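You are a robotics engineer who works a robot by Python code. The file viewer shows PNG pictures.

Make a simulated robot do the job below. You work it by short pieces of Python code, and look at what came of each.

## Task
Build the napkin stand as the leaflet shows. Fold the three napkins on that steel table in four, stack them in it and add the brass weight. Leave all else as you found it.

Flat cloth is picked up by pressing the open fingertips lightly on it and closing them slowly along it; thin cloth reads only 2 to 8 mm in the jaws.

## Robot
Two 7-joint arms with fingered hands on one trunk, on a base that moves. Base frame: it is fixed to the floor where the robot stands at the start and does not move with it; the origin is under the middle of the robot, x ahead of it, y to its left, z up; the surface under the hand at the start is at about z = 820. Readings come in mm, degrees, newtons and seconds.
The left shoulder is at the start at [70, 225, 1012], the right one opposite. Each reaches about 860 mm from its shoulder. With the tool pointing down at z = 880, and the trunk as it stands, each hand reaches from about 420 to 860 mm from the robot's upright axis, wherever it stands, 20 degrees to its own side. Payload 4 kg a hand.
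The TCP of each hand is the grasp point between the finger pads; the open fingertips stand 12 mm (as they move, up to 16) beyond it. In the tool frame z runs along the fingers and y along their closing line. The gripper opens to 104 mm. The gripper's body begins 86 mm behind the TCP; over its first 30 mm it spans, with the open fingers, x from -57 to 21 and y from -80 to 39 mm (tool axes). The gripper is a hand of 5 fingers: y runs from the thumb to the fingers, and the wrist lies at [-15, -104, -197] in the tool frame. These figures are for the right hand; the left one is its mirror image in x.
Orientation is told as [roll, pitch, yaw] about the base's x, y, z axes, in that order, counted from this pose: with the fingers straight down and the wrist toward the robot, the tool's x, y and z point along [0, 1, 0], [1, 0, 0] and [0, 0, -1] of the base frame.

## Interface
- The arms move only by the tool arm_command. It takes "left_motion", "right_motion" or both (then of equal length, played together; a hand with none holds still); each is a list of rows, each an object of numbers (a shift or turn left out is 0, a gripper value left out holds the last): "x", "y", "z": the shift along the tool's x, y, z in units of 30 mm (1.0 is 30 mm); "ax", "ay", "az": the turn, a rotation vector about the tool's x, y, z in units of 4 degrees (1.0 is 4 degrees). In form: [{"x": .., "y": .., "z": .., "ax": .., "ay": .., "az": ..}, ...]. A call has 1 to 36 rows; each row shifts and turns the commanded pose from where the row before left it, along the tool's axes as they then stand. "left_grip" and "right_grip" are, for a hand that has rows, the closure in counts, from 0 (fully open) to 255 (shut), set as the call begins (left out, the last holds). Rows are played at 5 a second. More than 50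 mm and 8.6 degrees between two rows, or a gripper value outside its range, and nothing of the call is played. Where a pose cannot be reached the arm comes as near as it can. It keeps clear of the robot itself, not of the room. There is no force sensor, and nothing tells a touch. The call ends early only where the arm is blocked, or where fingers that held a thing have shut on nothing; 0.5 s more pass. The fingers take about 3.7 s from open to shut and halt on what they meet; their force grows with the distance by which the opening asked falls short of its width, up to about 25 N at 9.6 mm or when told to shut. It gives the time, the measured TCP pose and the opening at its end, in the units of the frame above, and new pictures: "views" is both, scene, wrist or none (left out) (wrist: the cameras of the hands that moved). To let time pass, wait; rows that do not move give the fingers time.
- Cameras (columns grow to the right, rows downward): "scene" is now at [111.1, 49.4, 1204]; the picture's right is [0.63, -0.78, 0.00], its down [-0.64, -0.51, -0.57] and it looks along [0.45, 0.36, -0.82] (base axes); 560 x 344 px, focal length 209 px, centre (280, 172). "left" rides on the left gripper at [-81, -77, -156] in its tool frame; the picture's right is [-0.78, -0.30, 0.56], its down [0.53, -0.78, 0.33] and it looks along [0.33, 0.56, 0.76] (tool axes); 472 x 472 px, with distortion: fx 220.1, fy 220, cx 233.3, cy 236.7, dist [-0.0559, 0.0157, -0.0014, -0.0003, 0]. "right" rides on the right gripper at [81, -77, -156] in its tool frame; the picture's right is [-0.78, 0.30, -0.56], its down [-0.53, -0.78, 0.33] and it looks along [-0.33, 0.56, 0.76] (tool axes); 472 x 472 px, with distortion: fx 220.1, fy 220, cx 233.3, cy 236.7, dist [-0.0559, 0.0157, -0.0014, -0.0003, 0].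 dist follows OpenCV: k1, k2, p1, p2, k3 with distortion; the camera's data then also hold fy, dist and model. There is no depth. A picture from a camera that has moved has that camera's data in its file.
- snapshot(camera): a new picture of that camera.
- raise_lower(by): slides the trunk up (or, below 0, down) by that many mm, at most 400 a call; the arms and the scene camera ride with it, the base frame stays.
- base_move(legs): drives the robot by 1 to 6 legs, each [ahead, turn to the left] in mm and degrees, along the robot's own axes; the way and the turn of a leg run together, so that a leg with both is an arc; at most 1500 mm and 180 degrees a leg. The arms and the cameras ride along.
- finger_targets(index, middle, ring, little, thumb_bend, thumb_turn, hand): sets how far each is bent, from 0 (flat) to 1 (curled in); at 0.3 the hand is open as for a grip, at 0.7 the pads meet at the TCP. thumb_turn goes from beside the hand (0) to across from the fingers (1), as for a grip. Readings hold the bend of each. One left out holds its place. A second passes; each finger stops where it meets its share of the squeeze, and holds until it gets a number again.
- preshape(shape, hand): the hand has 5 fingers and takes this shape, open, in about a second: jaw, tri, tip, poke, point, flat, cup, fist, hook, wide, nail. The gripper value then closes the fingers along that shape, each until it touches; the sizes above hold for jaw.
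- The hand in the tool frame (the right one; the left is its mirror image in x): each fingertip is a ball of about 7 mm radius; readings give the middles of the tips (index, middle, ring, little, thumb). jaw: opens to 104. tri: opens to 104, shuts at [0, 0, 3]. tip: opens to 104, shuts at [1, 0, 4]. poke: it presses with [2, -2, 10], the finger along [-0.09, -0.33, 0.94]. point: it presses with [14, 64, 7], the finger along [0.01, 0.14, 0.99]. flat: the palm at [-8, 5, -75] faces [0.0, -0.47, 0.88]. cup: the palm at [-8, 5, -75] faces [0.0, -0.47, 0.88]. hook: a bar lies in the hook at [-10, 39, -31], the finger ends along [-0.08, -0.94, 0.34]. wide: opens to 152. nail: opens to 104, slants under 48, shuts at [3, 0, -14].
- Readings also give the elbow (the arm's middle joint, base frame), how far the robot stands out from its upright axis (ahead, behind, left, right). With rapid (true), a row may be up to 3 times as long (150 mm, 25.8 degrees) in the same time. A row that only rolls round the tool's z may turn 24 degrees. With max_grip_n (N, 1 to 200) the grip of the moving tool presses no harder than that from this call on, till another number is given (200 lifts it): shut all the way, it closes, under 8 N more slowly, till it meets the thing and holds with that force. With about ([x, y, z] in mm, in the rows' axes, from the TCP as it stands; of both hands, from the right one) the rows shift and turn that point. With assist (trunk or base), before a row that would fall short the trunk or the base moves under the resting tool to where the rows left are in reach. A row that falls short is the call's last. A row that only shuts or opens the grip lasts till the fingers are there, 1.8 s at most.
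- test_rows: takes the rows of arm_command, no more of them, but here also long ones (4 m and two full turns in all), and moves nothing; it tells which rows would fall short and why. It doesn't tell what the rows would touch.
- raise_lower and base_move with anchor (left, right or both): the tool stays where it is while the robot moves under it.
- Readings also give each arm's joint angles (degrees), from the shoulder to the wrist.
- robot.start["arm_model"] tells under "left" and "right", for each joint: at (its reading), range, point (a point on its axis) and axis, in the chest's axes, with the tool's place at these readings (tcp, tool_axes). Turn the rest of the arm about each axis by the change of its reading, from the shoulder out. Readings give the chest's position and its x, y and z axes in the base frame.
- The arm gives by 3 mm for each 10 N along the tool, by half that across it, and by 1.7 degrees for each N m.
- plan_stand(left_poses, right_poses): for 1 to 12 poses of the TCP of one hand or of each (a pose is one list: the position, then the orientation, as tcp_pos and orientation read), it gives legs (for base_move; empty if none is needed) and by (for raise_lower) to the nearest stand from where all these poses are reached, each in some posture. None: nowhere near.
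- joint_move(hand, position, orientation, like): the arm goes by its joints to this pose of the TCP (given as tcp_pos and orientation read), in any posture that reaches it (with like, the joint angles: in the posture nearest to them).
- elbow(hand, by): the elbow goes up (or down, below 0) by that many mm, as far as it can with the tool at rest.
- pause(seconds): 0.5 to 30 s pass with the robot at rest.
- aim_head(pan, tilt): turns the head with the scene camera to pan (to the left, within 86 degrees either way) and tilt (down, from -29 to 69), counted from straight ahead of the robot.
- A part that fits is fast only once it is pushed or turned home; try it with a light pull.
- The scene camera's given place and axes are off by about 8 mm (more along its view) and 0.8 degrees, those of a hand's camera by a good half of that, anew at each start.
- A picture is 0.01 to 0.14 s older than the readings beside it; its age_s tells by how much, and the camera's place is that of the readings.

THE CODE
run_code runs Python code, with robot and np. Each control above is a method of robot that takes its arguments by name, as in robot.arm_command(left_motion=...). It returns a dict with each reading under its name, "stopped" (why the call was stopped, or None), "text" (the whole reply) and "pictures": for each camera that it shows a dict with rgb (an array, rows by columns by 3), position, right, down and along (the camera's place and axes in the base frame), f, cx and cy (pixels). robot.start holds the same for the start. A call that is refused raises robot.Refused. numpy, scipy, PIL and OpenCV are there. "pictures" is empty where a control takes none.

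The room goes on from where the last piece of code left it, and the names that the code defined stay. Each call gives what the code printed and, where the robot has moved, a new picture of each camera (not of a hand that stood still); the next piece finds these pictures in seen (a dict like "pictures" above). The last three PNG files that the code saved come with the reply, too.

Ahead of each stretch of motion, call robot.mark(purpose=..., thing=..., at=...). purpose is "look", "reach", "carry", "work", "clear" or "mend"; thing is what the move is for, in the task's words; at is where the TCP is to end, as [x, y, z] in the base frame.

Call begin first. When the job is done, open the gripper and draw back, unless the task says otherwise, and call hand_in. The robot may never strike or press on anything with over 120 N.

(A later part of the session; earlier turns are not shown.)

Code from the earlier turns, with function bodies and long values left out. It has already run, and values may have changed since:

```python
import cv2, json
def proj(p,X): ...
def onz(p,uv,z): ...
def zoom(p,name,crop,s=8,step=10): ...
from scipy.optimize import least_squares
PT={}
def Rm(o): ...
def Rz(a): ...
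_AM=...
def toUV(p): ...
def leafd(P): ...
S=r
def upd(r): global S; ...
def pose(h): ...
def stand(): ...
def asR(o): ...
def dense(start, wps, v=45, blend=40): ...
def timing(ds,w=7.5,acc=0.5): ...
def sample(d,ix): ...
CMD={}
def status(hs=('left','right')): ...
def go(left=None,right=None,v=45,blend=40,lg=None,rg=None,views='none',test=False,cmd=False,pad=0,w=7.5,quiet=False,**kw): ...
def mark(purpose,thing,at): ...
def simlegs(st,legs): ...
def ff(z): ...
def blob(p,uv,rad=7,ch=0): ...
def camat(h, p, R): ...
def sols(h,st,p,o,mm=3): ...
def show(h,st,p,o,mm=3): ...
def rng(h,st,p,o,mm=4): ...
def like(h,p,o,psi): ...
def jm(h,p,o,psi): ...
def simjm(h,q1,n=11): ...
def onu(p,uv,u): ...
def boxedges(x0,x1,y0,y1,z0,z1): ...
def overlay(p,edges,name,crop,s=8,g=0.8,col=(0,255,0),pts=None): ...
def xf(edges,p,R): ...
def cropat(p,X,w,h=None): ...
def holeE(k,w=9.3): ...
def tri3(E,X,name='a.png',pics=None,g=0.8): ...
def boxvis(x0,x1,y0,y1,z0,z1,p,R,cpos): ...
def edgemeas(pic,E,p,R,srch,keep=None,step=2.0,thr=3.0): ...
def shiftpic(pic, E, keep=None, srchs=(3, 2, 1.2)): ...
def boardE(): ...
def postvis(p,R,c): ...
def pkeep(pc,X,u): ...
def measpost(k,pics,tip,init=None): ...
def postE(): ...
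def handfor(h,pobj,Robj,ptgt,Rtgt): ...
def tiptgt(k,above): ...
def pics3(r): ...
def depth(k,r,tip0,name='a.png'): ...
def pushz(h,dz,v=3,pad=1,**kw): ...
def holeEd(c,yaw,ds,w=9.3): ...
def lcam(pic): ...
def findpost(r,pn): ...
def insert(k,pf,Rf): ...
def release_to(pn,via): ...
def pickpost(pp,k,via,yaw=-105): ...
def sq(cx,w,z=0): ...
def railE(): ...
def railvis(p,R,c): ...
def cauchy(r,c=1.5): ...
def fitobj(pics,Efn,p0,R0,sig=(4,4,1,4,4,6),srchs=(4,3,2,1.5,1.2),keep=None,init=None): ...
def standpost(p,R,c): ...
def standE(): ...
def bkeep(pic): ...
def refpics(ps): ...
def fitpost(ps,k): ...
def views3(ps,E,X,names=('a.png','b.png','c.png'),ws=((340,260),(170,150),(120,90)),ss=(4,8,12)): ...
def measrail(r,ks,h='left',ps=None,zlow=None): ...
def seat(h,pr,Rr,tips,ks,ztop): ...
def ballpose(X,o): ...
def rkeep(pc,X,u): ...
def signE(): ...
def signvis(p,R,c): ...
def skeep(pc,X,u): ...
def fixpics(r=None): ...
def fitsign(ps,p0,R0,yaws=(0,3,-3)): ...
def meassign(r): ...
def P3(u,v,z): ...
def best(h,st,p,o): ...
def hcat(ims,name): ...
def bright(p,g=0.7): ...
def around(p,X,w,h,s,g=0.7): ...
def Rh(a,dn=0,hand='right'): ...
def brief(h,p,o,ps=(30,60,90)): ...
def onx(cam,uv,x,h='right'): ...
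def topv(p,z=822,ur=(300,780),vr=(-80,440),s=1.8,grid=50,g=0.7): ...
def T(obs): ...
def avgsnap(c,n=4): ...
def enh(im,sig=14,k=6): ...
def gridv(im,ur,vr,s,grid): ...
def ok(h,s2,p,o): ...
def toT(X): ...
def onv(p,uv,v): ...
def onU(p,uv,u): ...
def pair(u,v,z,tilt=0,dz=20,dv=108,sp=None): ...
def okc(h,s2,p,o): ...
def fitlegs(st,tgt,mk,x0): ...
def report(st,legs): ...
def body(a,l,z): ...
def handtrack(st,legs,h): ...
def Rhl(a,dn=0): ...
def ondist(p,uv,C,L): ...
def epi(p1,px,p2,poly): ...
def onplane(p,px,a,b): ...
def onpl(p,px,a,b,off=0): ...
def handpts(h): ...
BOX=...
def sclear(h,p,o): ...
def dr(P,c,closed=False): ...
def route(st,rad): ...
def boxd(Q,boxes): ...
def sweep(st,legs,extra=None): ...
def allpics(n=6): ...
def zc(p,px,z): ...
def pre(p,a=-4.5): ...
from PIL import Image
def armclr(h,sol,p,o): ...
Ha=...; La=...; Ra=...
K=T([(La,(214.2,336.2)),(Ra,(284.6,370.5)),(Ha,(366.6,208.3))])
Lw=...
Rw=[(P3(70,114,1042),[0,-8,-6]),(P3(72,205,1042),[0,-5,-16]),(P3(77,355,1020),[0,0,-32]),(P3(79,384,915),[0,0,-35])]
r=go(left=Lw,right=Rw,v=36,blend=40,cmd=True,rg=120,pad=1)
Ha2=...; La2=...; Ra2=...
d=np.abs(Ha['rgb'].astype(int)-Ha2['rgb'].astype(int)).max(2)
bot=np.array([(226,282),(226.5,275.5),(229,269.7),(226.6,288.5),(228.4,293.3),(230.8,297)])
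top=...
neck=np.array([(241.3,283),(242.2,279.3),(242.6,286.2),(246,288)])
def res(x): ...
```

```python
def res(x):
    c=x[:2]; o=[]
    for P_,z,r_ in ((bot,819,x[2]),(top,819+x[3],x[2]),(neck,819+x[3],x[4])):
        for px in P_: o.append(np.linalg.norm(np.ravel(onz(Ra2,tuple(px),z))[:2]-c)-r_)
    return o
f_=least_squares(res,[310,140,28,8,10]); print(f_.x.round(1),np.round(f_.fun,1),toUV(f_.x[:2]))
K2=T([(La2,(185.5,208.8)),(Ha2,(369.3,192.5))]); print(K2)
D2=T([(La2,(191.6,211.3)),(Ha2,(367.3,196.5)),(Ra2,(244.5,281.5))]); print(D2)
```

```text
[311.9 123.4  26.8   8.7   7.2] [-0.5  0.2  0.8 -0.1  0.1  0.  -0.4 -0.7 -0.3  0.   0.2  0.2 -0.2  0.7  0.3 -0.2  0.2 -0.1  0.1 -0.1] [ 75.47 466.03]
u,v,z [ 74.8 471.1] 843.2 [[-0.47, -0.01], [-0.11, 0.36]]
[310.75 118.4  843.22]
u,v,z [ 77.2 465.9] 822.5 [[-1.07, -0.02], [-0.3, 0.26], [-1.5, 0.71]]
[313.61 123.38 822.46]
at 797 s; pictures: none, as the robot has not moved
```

```python
st=stand(); Wc=np.array([311.9,123.2])
print([ (k,toT(PT[k]).round()) for k in ('lBL','lBR','lTL')])
# leaflet corner check from the right camera
print(proj(Ra2,np.array([PT['lBL']])))
for yaw in (-50,-65,-80,-95,-110):
    for tilt in (0,8):
        o=Rz(yaw)@Rm([0,-tilt,0]); p=np.array([Wc[0],Wc[1],844.])
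        Wp=p+handpts('right')@o.T
        ft=p+np.array([[8.5,42,3.5],[-9.6,42,4],[15,50,-25],[15,55,-45],[0,-42,3]])@o.T
        out,d=sols('right',st,p,o,3)
        print(yaw,tilt,'stand',round(sclear('right',p,o)),'leaf',round(leafd(Wp).min()),round(leafd(ft).min()),'cam',round(leafd((p+o@np.array([81,-77,-156.]))[None]).min()),'d',round(d),' '.join('%d:q4 %d m%d/c%d'%(x[0],x[1][3],x[2],armclr('right',x,p,o)[:-1].min()) for x in out[::4]))
print(_AM['right']['ds'].max())
```

```text
[('lBL', array([142., 445., 822.])), ('lBR', array([117., 864., 823.])), ('lTL', array([ 293.,  454., 1084.]))]
[[224.55 237.49]]
-50 0 stand 103 leaf 36 33 cam 171 d 652 
-50 8 stand 87 leaf 46 36 cam 185 d 641 
-65 0 stand 86 leaf 44 39 cam 149 d 635 -20:q4 22 m20/c54 20:q4 22 m20/c54 60:q4 22 m20/c54 100:q4 22 m20/c54 140:q4 22 m3/c54
-65 8 stand 67 leaf 52 42 cam 162 d 621 -20:q4 36 m20/c30 20:q4 36 m32/c30 60:q4 36 m34/c30 100:q4 36 m34/c30
-80 0 stand 77 leaf 55 48 cam 123 d 625 -20:q4 33 m18/c65 20:q4 33 m28/c66 60:q4 33 m31/c69 100:q4 33 m31/c69 140:q4 33 m6/c69
-80 8 stand 53 leaf 56 50 cam 136 d 608 -20:q4 44 m16/c43 20:q4 44 m30/c46 60:q4 44 m42/c47 100:q4 44 m42/c47 140:q4 44 m5/c47
-95 0 stand 70 leaf 58 57 cam 97 d 622 -20:q4 35 m15/c62 20:q4 35 m27/c62 60:q4 35 m33/c67 100:q4 35 m33/c67 140:q4 35 m5/c67
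-95 8 stand 46 leaf 58 59 cam 106 d 605 -20:q4 45 m13/c41 20:q4 45 m28/c41 60:q4 45 m39/c41 100:q4 45 m42/c41 140:q4 45 m4/c41
-110 0 stand 71 leaf 57 61 cam 71 d 627 -20:q4 31 m14/c64 20:q4 31 m24/c64 60:q4 31 m29/c67 100:q4 31 m29/c67 140:q4 31 m5/c67
-110 8 stand 47 leaf 57 60 cam 76 d 612 -20:q4 41 m11/c43 20:q4 41 m25/c43 60:q4 41 m35/c43 100:q4 41 m37/c43 140:q4 41 m4/c43
641.2422834588217
at 797 s; pictures: none, as the robot has not moved
```

```python
mark('reach','brass weight',[311.9,123.2,846])
r=go(right=[(np.array([314,135,912.]),[0,0,-78]),(np.array([311.9,123.2,884.]),[0,0,-85])],v=22,blend=14,cmd=True,pad=1)
if r:
    La3,Ra3,Ha3=allpics()
    def circ(c,z,r_): a=np.linspace(0,2*np.pi,60); return np.c_[c[0]+r_*np.cos(a),c[1]+r_*np.sin(a),np.full(60,z)]
    def ovl(p,crop,s,cs):
        im=zoom(bright(p,0.85),None,crop,s=s,step=10)
        for C in cs:
            q=(proj(p,C)-[crop[0],crop[1]]+0.5)*s-0.5
            for x in q[::2]: cv2.circle(im,(int(round(x[0])),int(round(x[1]))),1,(255,0,0),-1)
        return im
    cs=[circ(Wc,819,27),circ(Wc,827.6,27),circ(Wc,850,12)]
    q=proj(Ra3,np.array([[*Wc,835]]))[0].astype(int); q2=proj(Ha3,np.array([[*Wc,835]]))[0].astype(int)
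    hcat([ovl(Ra3,(q[0]-45,q[1]-55,q[0]+55,q[1]+45),9,cs),ovl(Ha3,(q2[0]-25,q2[1]-30,q2[0]+25,q2[1]+20),14,cs)],'a.png')
```

```text
right [313.9, 123.4, 883.7] [0.2, 0.2, -84.9] w 54.3 q [ 69.  21. -88.  44.  59. -39.  35.] E [171.0, 495.0, 1182.0]
stand [ 477.9  875.2  -87.  1294.9] t 798.9 stopped None
  err right [ 2.   0.2 -0.3] [ 0.2 -0.2  0.1]
at 799 s; pictures: scene, right, a.png
```

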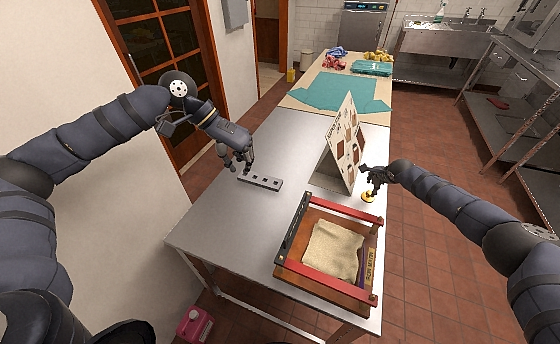

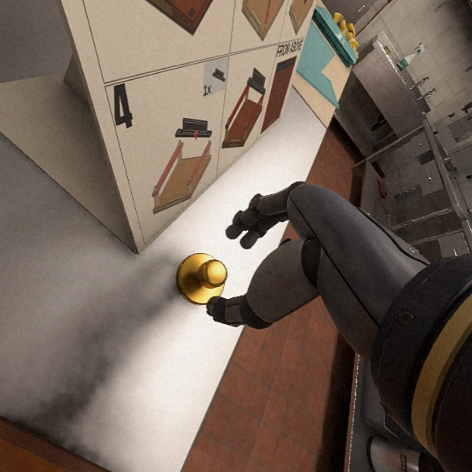

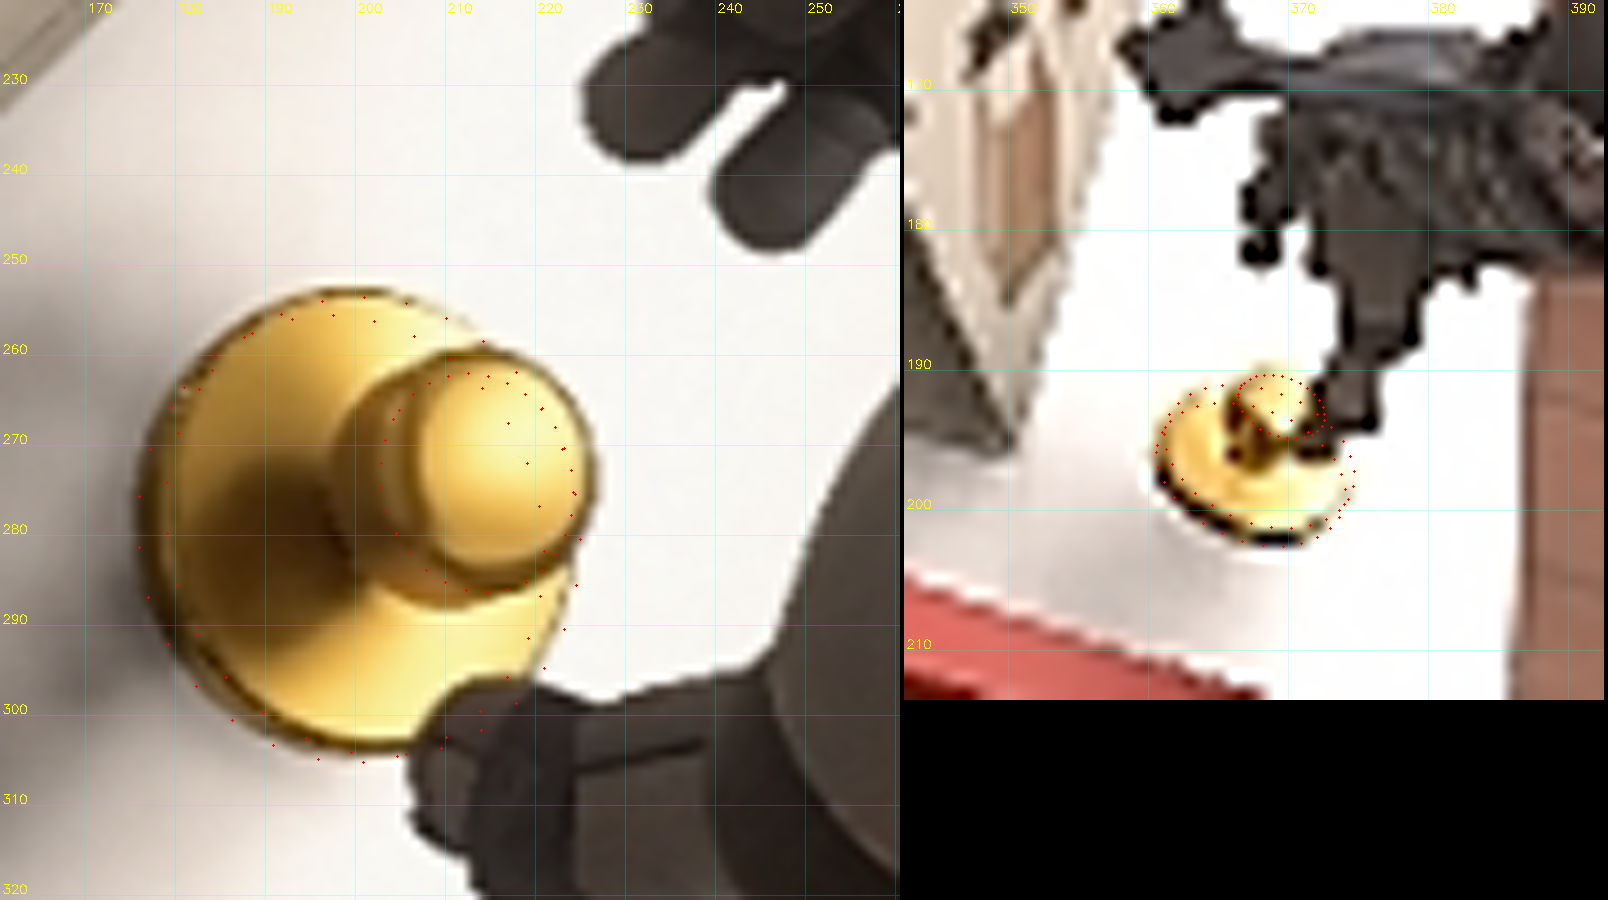

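```python
bot=np.array([(175.8,278),(177.5,267.5),(178,289),(184,297.5),(192,302.8),(201,304.4)])
top=np.array([(178.5,277),(181,266),(190,256),(199,252.8),(207,254.6),(183.5,293.5),(192,300.5),(202,302.6),(222,290.5),(224,283)])
hb=np.array([(197.2,274),(198.5,268),(202.5,263.3),(199,281.5),(203,286),(209.5,288)])
ht=np.array([(207.2,271.5),(209,264),(215,260),(222,262.5),(226.7,272),(224,280),(216.5,284),(210,280.5)])
def res(x):
    c=x[:2]; o=[]
    for P_,z,r_ in ((bot,819,x[2]),(top,819+x[3],x[2]),(hb,x[4],x[5]),(ht,x[6],x[7])):
        for px in P_: o.append(np.linalg.norm(np.ravel(onz(Ra3,tuple(px),z))[:2]-c)-r_)
    return o
f_=least_squares(res,[312,123,27,8,840,12,853,11]); print(f_.x.round(1),np.round(f_.fun,1),toUV(f_.x[:2]))
print(S['right_fingertips'],pose('right')[0],CMD['right'][0])
```

```text
[312.7 122.7  26.7   8.  841.2  13.3 856.9  11.2] [-0.1  0.4 -0.1 -0.2 -0.   0.3  0.1 -0.2 -0.3  0.4 -0.2  0.6  0.  -0.8  0.1  0.1 -0.1 -0.1  0.1  0.1  0.1 -0.2 -0.7 -0.4  0.3  0.2 -0.1 -0.5  0.6  0.6] [ 76.39 466.67]
[[8.5, 34.9, 3.5], [-9.6, 34.6, 4.0], [-24.7, -7.6, -54.7], [-36.2, -7.4, -62.0], [0.6, -35.3, 2.5]] [313.9 123.4 883.7] [311.9 123.2 884. ]
at 799 s; pictures: none, as the robot has not moved
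```

```python
tg=np.array([311.0,122.5,847.3])
mark('reach','brass weight',[312.7,122.7,847])
r=go(right=[(tg+[0,0,18],[0,0,-85]),(tg,[0,0,-85],9)],v=14,blend=6,cmd=True,rg=140)
r=upd(robot.arm_command(right_motion=[{'x':0}]*2,right_grip=255,max_grip_n=14,views='none'))
status(('right',)); print(S['right_fingertips'])
La4,Ra4,Ha4=allpics(4); hcat([zoom(bright(Ra4,0.85),None,(170,205,300,335),s=6),zoom(bright(Ha4,0.9),None,(340,165,395,220),s=12)],'a.png')
```

```text
right [311.9, 122.5, 847.4] [0.2, 0.1, -84.9] w 46.7 q [ 65.  17. -87.  35.  61. -34.  30.] E [195.0, 498.0, 1162.0]
stand [ 477.7  875.4  -87.  1294.9] t 800.7 stopped None
  err right [0.9 0.  0.1] [ 0.1 -0.2  0.1]
right [312.2, 122.7, 847.1] [0.2, 0.1, -84.8] w 21.3 q [ 65.  17. -87.  35.  61. -34.  30.] E [195.0, 498.0, 1162.0]
stand [ 477.6  875.4  -87.  1294.9] t 802.8 stopped None
[[9.4, 17.5, 3.6], [-8.3, 17.6, 3.4], [-25.0, -7.1, -63.3], [-36.0, -6.9, -67.9], [0.2, -18.0, 2.5]]
at 803 s; pictures: scene, right, a.png
```

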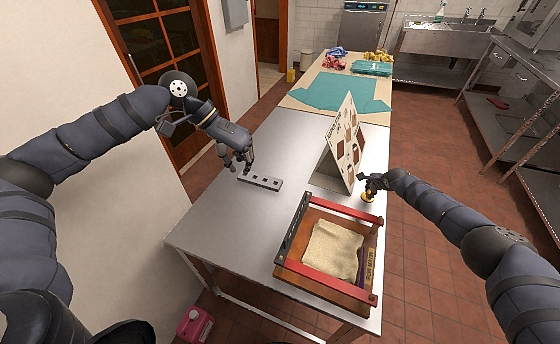

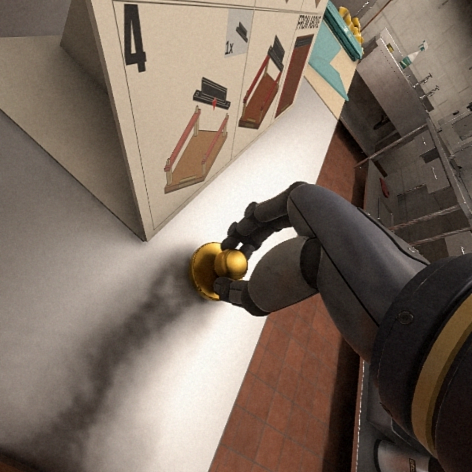

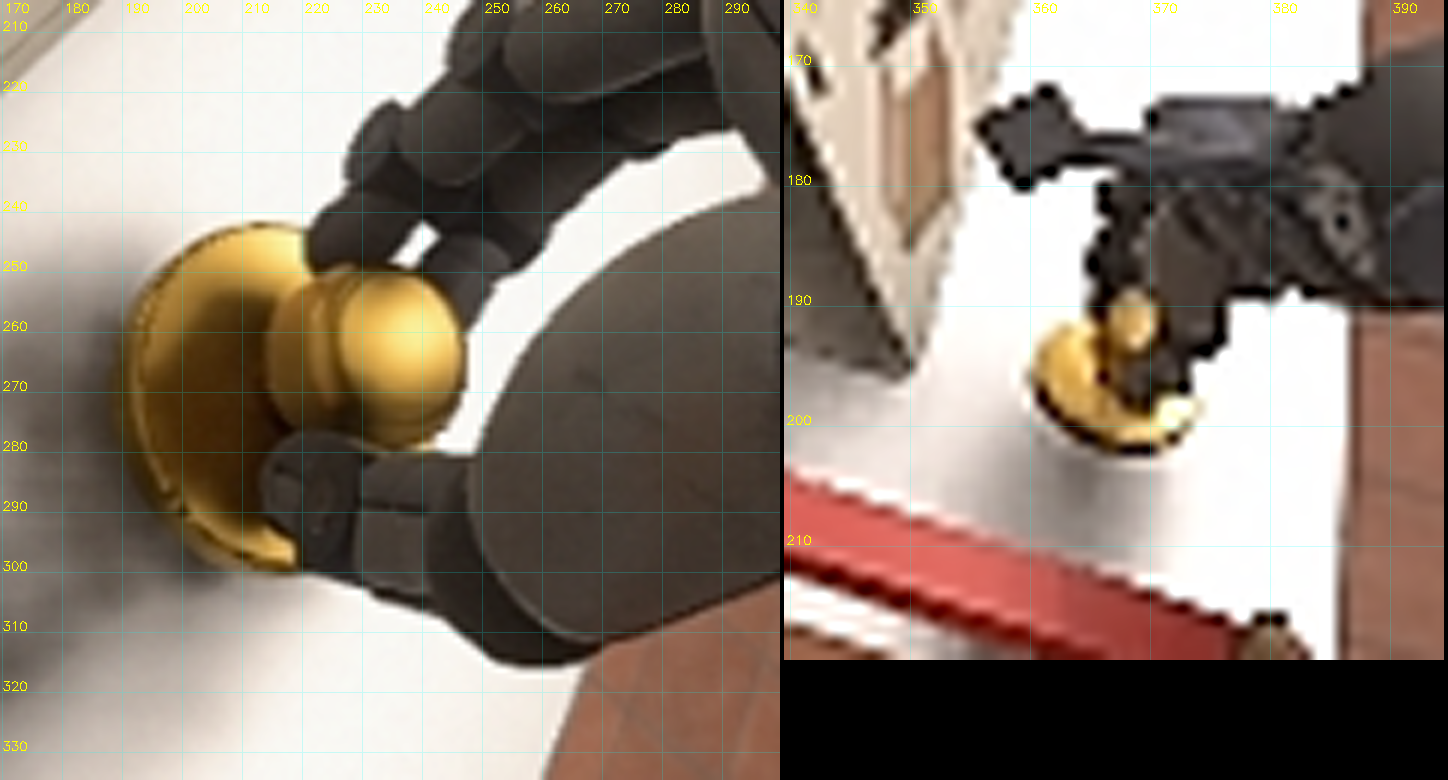

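```python
def patch(p,z,ur,vr):
    im=topv(p,z,ur,vr,1.0,grid=0,g=1.0).astype(np.float32).mean(2); im=np.log(im+5)
    return cv2.GaussianBlur(im,(0,0),1.5)-cv2.GaussianBlur(im,(0,0),9)
def ncc(a,b): a=a[6:-6,6:-6]-a[6:-6,6:-6].mean(); b=b[6:-6,6:-6]-b[6:-6,6:-6].mean(); return (a*b).sum()/np.sqrt((a*a).sum()*(b*b).sum())
zs=np.arange(850,900,2.)
for nm,(ur,vr) in dict(front=((105,175),(100,165)),mid=((135,205),(110,175)),back=((170,240),(100,170)),hump=((165,232),(185,245))).items():
    for pn,(a,b) in dict(LR=(La,Ra),LH=(La,Ha2),RH=(Ra,Ha2),L2R=(La2,Ra),L2L=(La2,La),LR2=(La,Ra2)).items():
        if nm=='hump' and 'R' in pn and pn!='LR2': continue
        if pn=='LR2' and nm!='hump': continue
        c=np.array([ncc(patch(a,z,ur,vr),patch(b,z,ur,vr)) for z in zs]); print(nm,pn,zs[c.argmax()],round(float(c.max()),2),end=' | ')
    print()
for z in (898,):
    for yaw in (-85,-70): print(yaw,round(sclear('right',P3(168,165,z),[0,0,yaw]))); brief('right',P3(168,165,z),[0,0,yaw])
```

```text
front LR 878.0 0.69 | front LH 876.0 0.74 | front RH 876.0 0.59 | front L2R 872.0 0.42 | front L2L 868.0 0.71 | 
mid LR 866.0 0.56 | mid LH 868.0 0.71 | mid RH 856.0 0.73 | mid L2R 854.0 0.54 | mid L2L 856.0 0.88 | 
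back LR 854.0 0.53 | back LH 862.0 0.62 | back RH 856.0 0.74 | back L2R 880.0 0.64 | back L2L 896.0 0.39 | 
hump LH 880.0 0.91 | hump L2L 876.0 0.54 | hump LR2 878.0 0.52 | 
-85 42
right d 371 30 q[16, 20, -45, 117, -1, -87, 46] Ez995 | 60 q[39, 33, -73, 117, 12, -85, 73] Ez1075 | 90 q[69, 33, -106, 117, 23, -77, 98] Ez1185
-70 34
right d 369 30 q[14, 21, -40, 117, 8, -80, 29] Ez994 | 60 q[36, 36, -68, 117, 17, -74, 56] Ez1075 | 90 q[67, 38, -104, 117, 22, -65, 82] Ez1185
at 803 s; pictures: none, as the robot has not moved
```

```python
p0=CMD['right'][0]
Rw=[(p0+[0,0,30],[0,0,-85],10),(P3(85,440,985),[0,0,-85]),(P3(135,290,1002),[0,0,-85]),(P3(168,166,985),[0,0,-85]),(P3(168,164,915),[0,0,-85],20),(P3(168,164,891),[0,0,-85],7)]
ds=dense(CMD['right'],Rw,28,30); 
ps=sample(ds,timing([ds],7.5))
Q=np.array([toT(p) for p,_ in ps]); 
print(len(ps),'weight bottom clearance',min(boxd(Q[i:i+1]+np.array([[27*np.cos(a),27*np.sin(a),-28]]),BOX[1:]).min() for i in range(len(Q)) for a in np.linspace(0,6.28,12)).round(1),
      'leaf',min(leafd(np.vstack([p+handpts('right')@R_.T,[p+R_@np.array([81,-77,-156.])]])).min() for p,R_ in ps).round(),'hand-stand',round(min(sclear('right',p,R_) for p,R_ in ps)))
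go(right=Rw,v=28,blend=30,cmd=True,test=True)
```

```text
25 weight bottom clearance 41.1 leaf 60.0 hand-stand 36
rows 25 TEST: every row is in reach
right fingertips at the last pose, as now bent (base frame): [[440.0, 400.0, 887.0], [422.0, 400.0, 887.0], [404.0, 422.0, 954.0], [393.0, 421.0, 959.0], [428.0, 435.0, 888.0]]
at 803 s; pictures: scene
```

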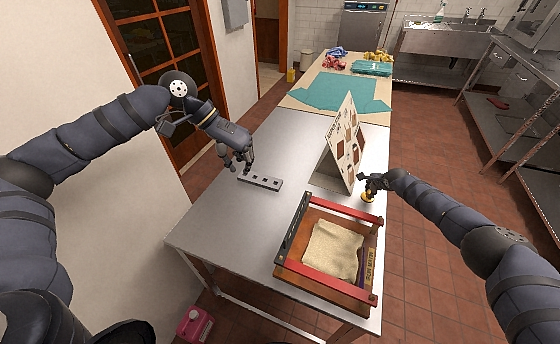

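```python
mark('carry','brass weight',P3(168,164,891))
r=go(right=Rw,v=28,blend=30,cmd=True,pad=1)
if r:
    print(S['right_fingertips'])
    La5,Ra5,Ha5=allpics(); q=proj(La5,P3(168,164,880)[None])[0].astype(int)
    hcat([zoom(bright(Ra5,0.7),None,(160,205,300,335),s=5),zoom(bright(Ha5,0.8),None,(300,215,370,290),s=8),zoom(bright(La5,0.7),None,(q[0]-40,q[1]-40,q[0]+40,q[1]+40),s=8)],'a.png')
```

```text
right [429.4, 416.7, 890.9] [0.0, 0.0, -84.9] w 20.8 q [  63.   34. -100.  116.   20.  -78.   94.] E [103.0, 533.0, 1162.0]
stand [ 477.5  875.2  -87.  1294.3] t 808.2 stopped None
  err right [ 1.1 -0.4 -0.1] [0.  0.  0.1]
[[8.6, 19.8, 4.3], [-8.3, 17.6, 3.4], [-24.6, -3.4, -65.5], [-36.7, -5.0, -71.5], [1.4, -17.3, 2.7]]
at 808 s; pictures: scene, right, a.png
```

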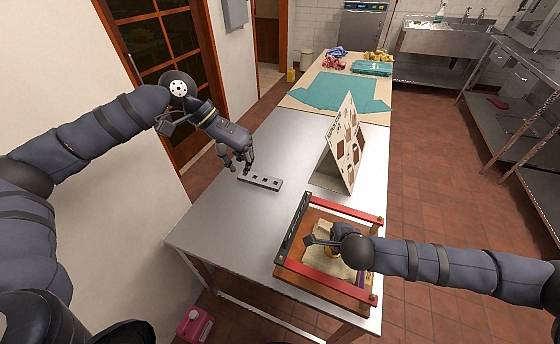

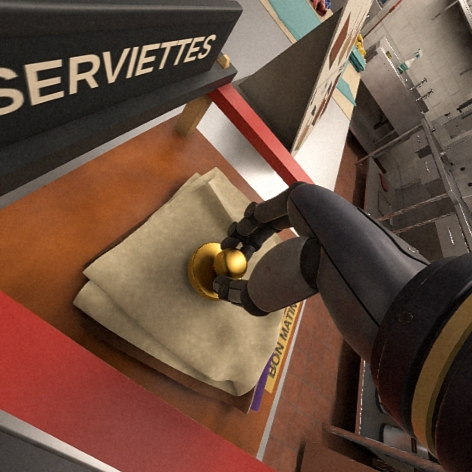

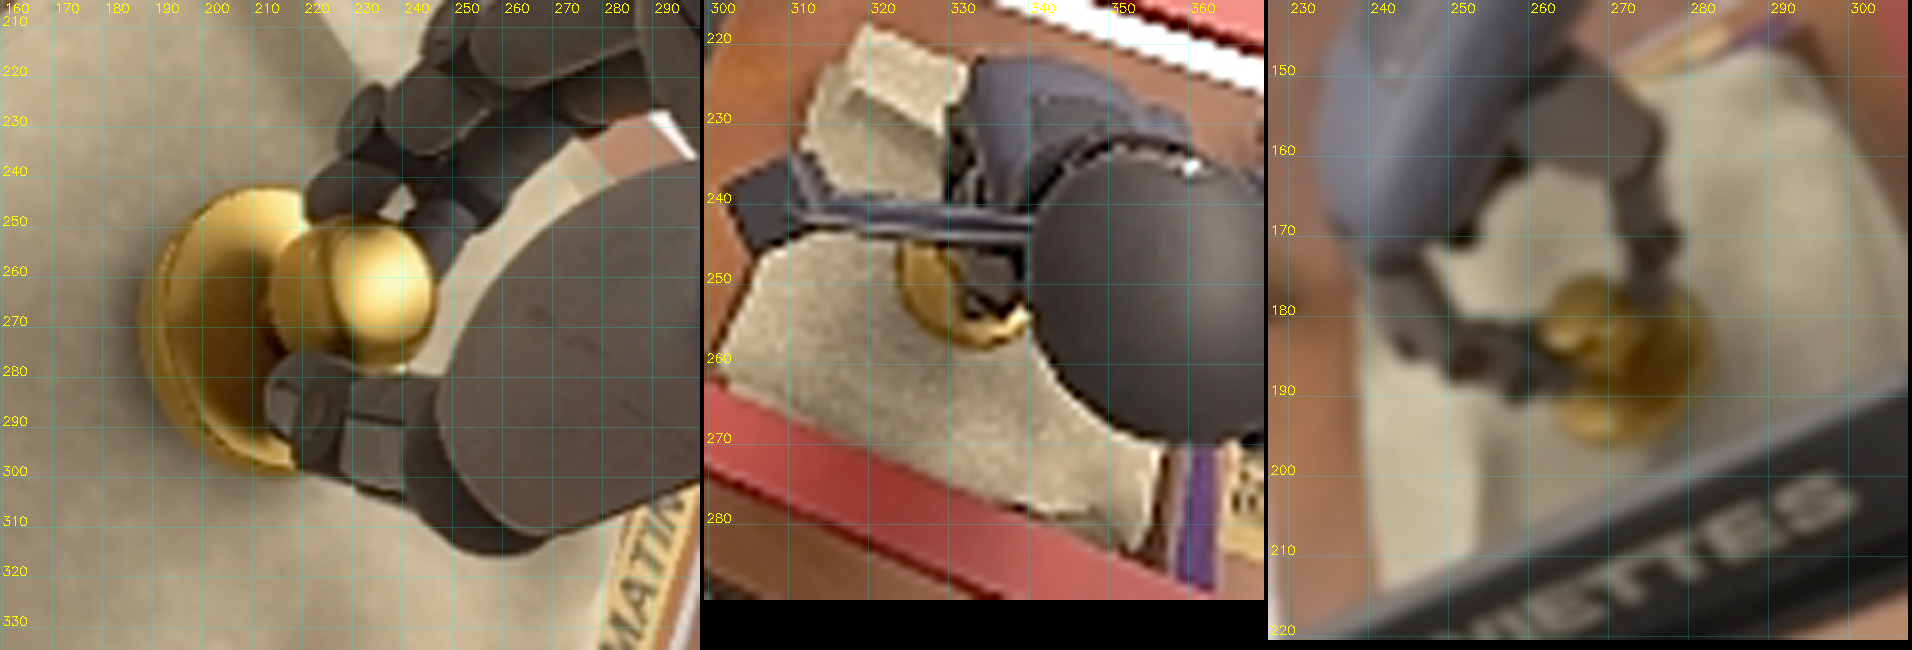

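```python
mark('carry','brass weight',P3(168,164,888))
r=go(right=[(P3(168,164,888),[0,0,-85],3)],cmd=True,quiet=True)
mark('clear','brass weight',P3(20,130,1110))
Rw=[(P3(168,164,888.8),[0,0,-85],0.2),(P3(168,164,925),[0,0,-85],14),(P3(150,160,1030),[0,0,-80]),(P3(20,130,1110),[0,0,-62])]
r=go(right=Rw,v=34,blend=25,cmd=True,rg=110,pad=1)
if r:
    La6,Ra6,Ha6=allpics(); hcat([bright(p)['rgb'] for p in (La6,Ra6,Ha6)],'a.png')
    a=topv(bright(Ra6),866,(20,340),(0,330),2.5); b=topv(bright(Ha6),866,(20,340),(0,330),2.5)
    hcat([a,b],'b.png')
```

```text
right [284.5, 462.9, 1109.6] [0.0, 0.0, -62.0] w 59.4 q [ 87.  78. -83. 142.  67. -64.  44.] E [-56.0, 687.0, 1292.0]
stand [ 477.8  875.   -87.  1295. ] t 813.8 stopped None
  err right [ 1.   0.1 -0.4] [ 0.  0. -0.]
at 814 s; pictures: scene, right, a.png, b.png
```

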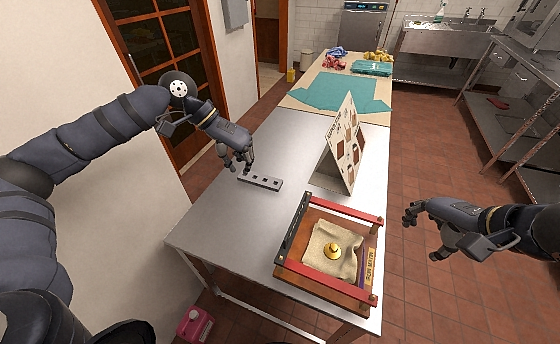

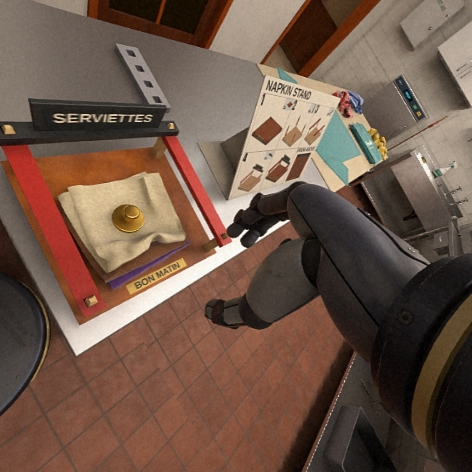

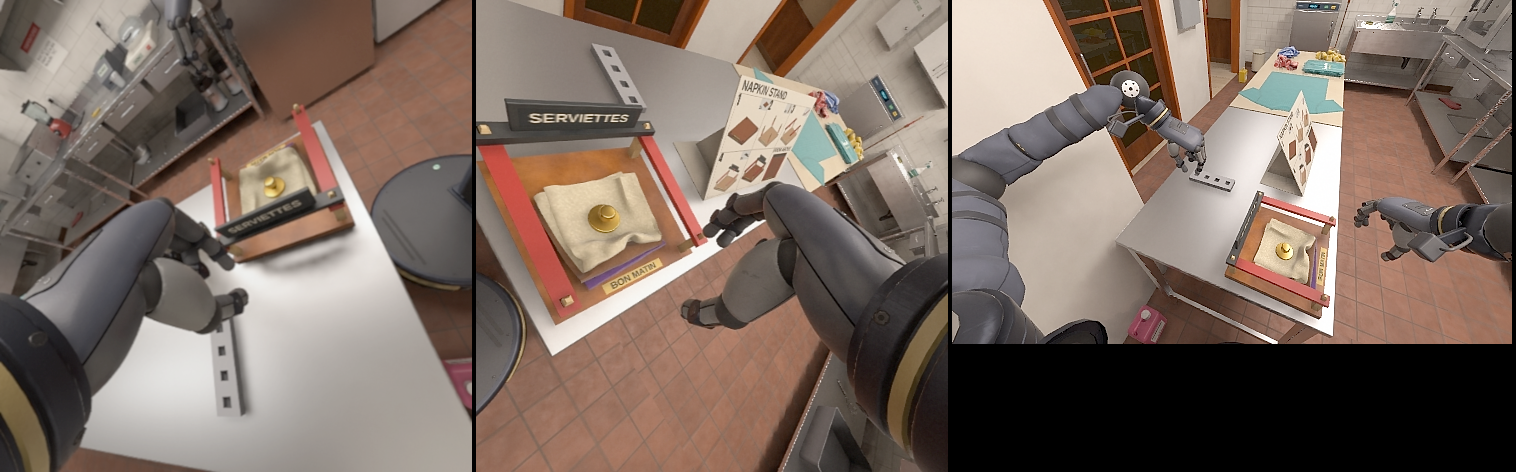

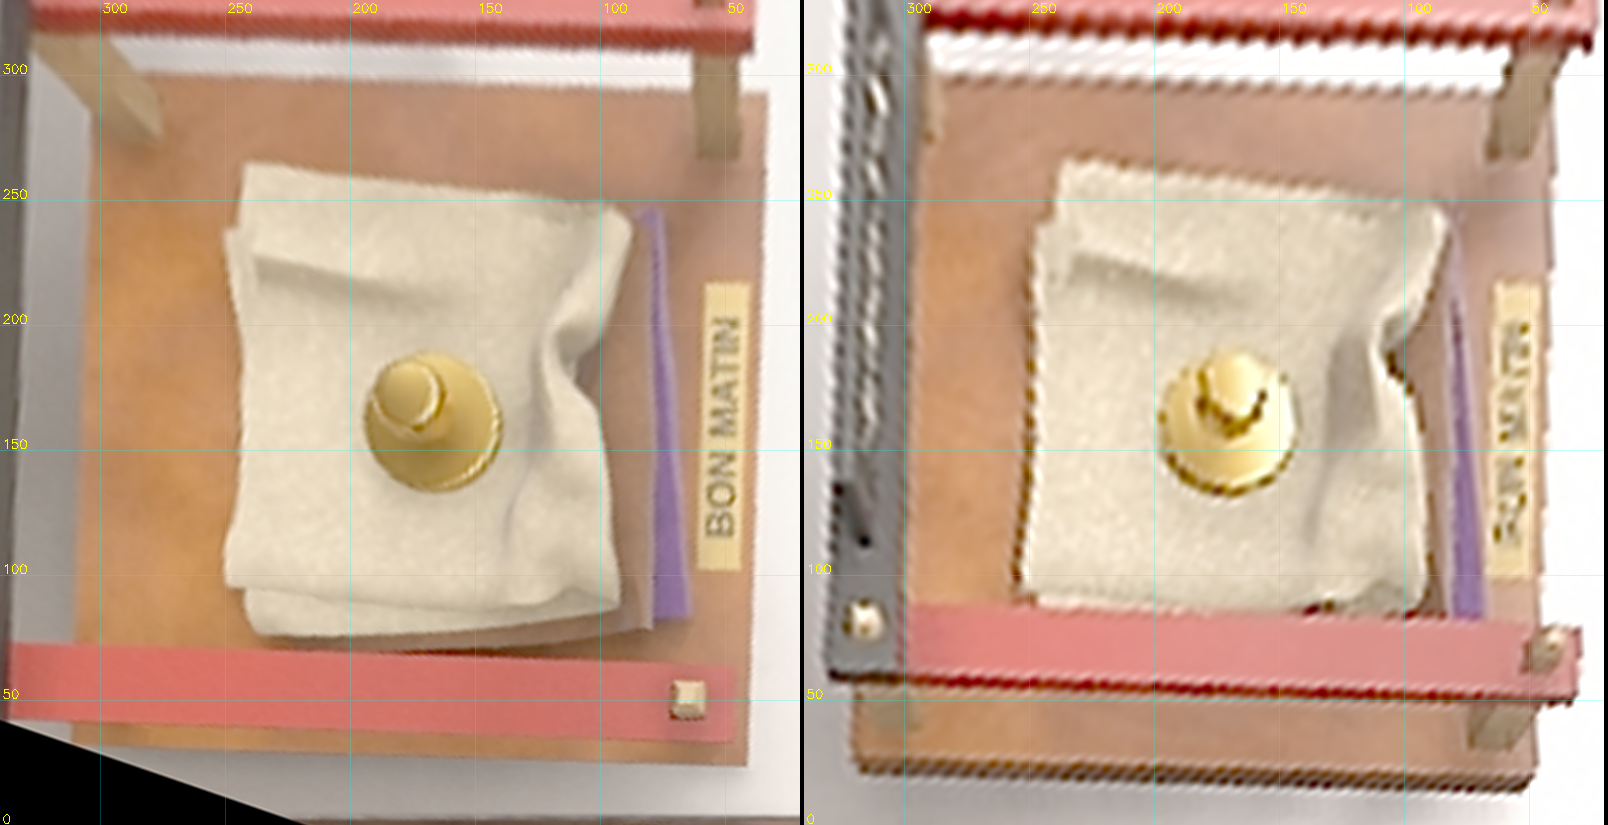

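```python
hcat([zoom(bright(Ra6,0.8),None,(50,160,200,300),s=8),zoom(bright(Ha6,0.9),None,(320,225,375,290),s=12)],'a.png')
hcat([zoom(bright(La6,0.8),None,(230,135,325,215),s=12)],'b.png')
```

```text
at 814 s; pictures: a.png, b.png
```

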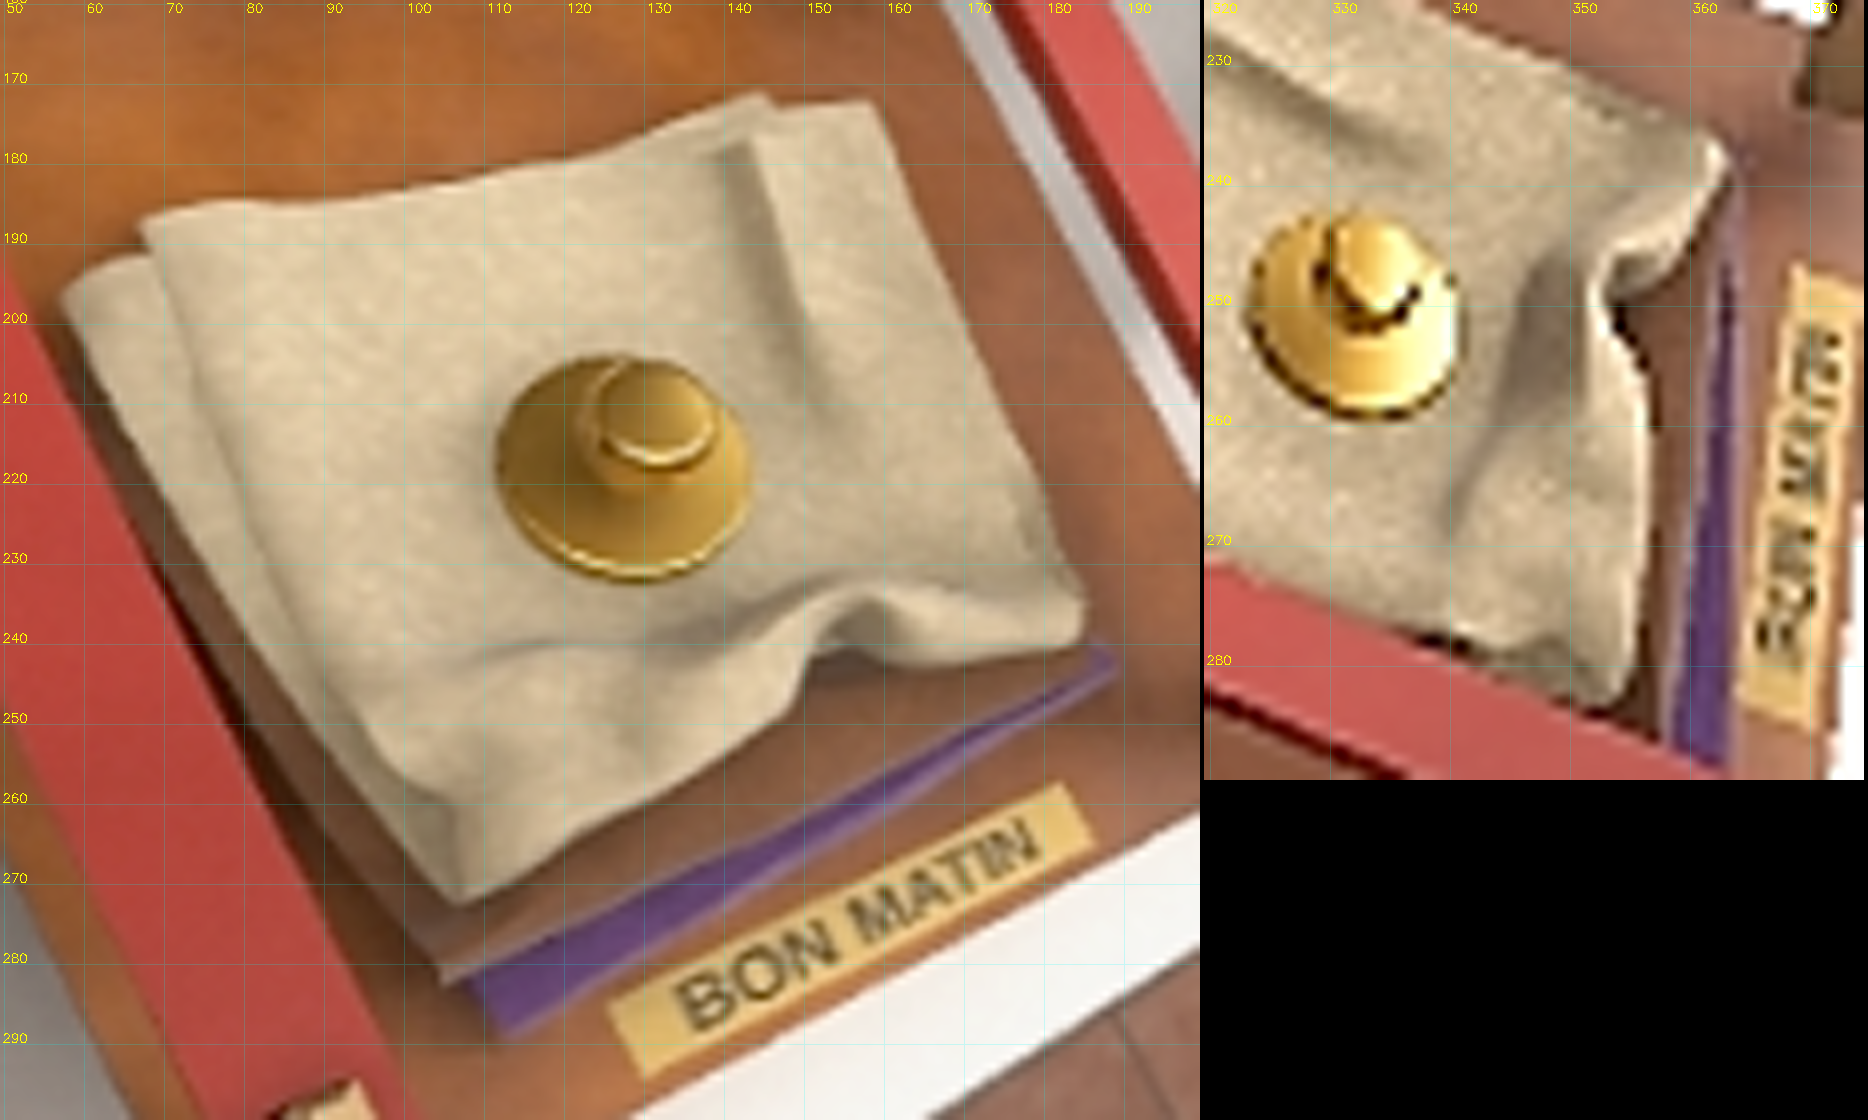

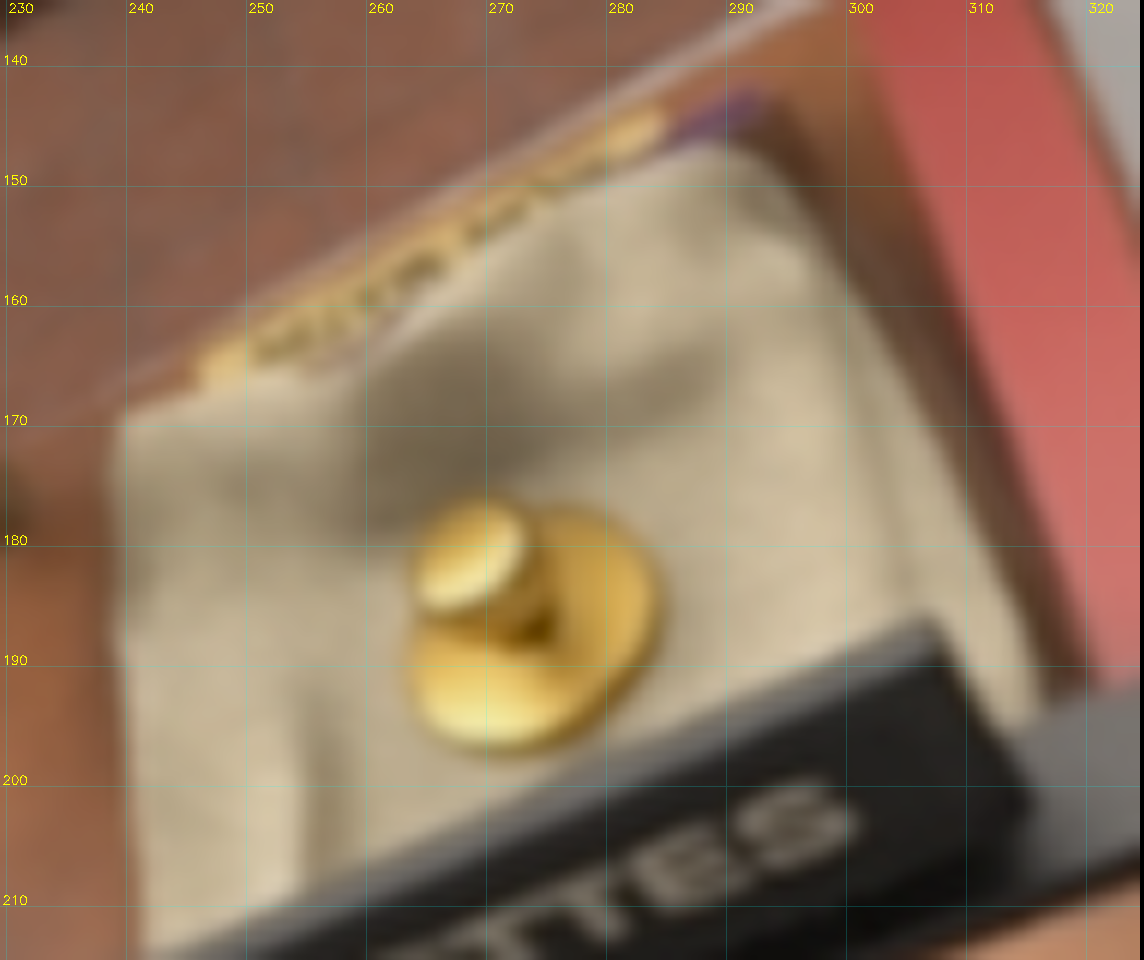

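```python
T([(Ra6,(157,234.5)),(Ha6,(352.6,247.8)),(La6,(258,166.5))])
T([(Ra6,(157,234.5)),(La6,(258,166.5))])
T([(Ra6,(184.5,236)),(Ha6,(362.8,237.5)),(La6,(239.5,169.5))])
T([(Ra6,(107,272)),(Ha6,(353,283.3)),(La6,(289.5,146.5))])
print('knob top'); T([(Ra6,(131.5,210.8)),(Ha6,(333.6,246.2)),(La6,(268.8,180.7))])
print('disc'); T([(Ra6,(127.5,218)),(Ha6,(331.8,250.8)),(La6,(274,187))])
hcat([zoom(bright(Ra6,0.8),None,(0,85,250,335),s=5,step=50)],'a.png')
```

```text
u,v,z [114.5 181.2] 887.4 [[-1.77, 0.63], [-0.03, 0.12], [-1.43, 0.2]]
u,v,z [114.5 181. ] 887.2 [[-1.86, 0.71], [-1.35, 0.21]]
u,v,z [ 89.9 230.4] 886.5 [[-0.72, 1.07], [-0.47, -0.5], [-0.46, -0.18]]
u,v,z [94.  88.7] 868.6 [[0.22, -0.74], [1.0, -0.67], [1.51, 0.11]]
knob top
u,v,z [170.9 164.2] 885.8 [[-0.55, 0.22], [-0.35, 0.51], [-1.22, 0.0]]
disc
u,v,z [170.9 163.6] 854.8 [[-0.28, 0.08], [-0.27, 0.44], [-0.87, -0.0]]
at 814 s; pictures: a.png
```

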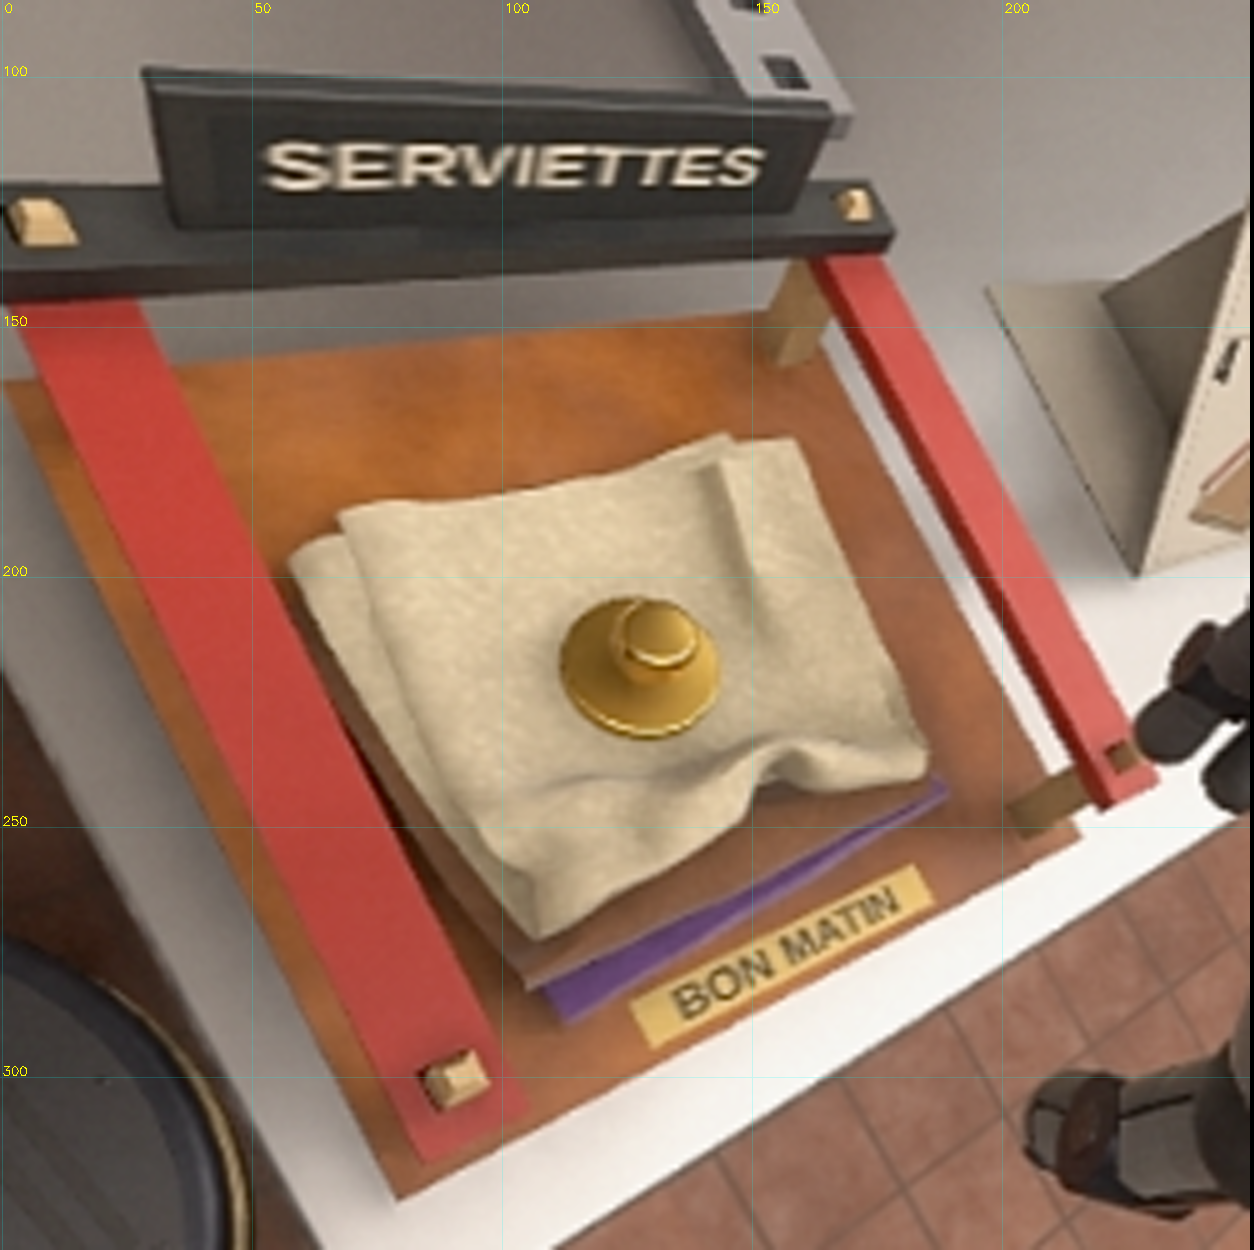

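```python
yw=-4.6-10
Rs=Rm([0,0,yw]); tipm=np.array([-11,59,4+7.])
def tc(u,v,z): return P3(u,v,z)-Rs@tipm
A=[(tc(122,190,975),[0,0,yw]),(tc(129,188,895),[0,0,yw],20),(tc(129,188,862),[0,0,yw],8),(tc(104,195,864),[0,0,yw],7),(tc(76,203,865),[0,0,yw],7),(tc(68,205,915),[0,0,yw],18),(P3(-10,140,1085),[0,0,-35])]
for a in A:
    R_=asR(a[1]); tips=a[0]+np.array([[6,59,3],[-11,59,4],[-28,60,0],[-43,57,-19],[0,-60,2],[10,67,-25]])@R_.T
    Q=np.array([toT(t) for t in tips])
    dk=np.min(np.hypot(Q[:,0]-171,Q[:,1]-164))
    print(toT(a[0]).round(),'stand',round(sclear('right',*a[:2])),'tips-stand',round(boxd(Q,BOX).min()-7),'tips-weight axis',round(dk)); 
brief('right',*A[2][:2]); brief('right',*A[4][:2]); brief('right',*A[-1][:2])
go(right=A,v=32,blend=12,cmd=True,test=True)
```

```text
[ 66. 169. 986.] stand 100 tips-stand 84 tips-weight axis 38
[ 73. 167. 906.] stand 49 tips-stand 47 tips-weight axis 31
[ 73. 167. 873.] stand 18 tips-stand 15 tips-weight axis 31
[ 48. 174. 875.] stand 20 tips-stand 17 tips-weight axis 57
[ 20. 182. 876.] stand 21 tips-stand 18 tips-weight axis 86
[ 12. 184. 926.] stand 36 tips-stand 30 tips-weight axis 94
[ -10.  140. 1085.] stand 161 tips-stand 153 tips-weight axis 118
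right d 425 30 q[9, 24, -12, 104, 56, -84, -52] Ez998 | 60 q[21, 45, -39, 104, 70, -62, -41] Ez1072 | 90 q[52, 56, -83, 104, 84, -39, -34] Ez1174
right d 440 30 q[9, 25, -4, 101, 59, -88, -59] Ez1002 | 60 q[17, 47, -29, 101, 76, -66, -50] Ez1076 | 90 q[47, 61, -74, 101, 93, -43, -47] Ez1176
right d 307 30 q[18, 35, 8, 130, 70, -107, -15] Ez1044 | 60 q[17, 61, -7, 130, 81, -80, -8] Ez1147 | 90 q[80, 83, -83, 130, 92, -52, -7] Ez1287
rows 31 TEST: every row is in reach
right fingertips at the last pose, as now bent (base frame): [[288.0, 441.0, 1081.0], [279.0, 427.0, 1081.0], [233.0, 439.0, 1140.0], [226.0, 431.0, 1147.0], [222.0, 477.0, 1081.0]]
at 814 s; pictures: scene
```

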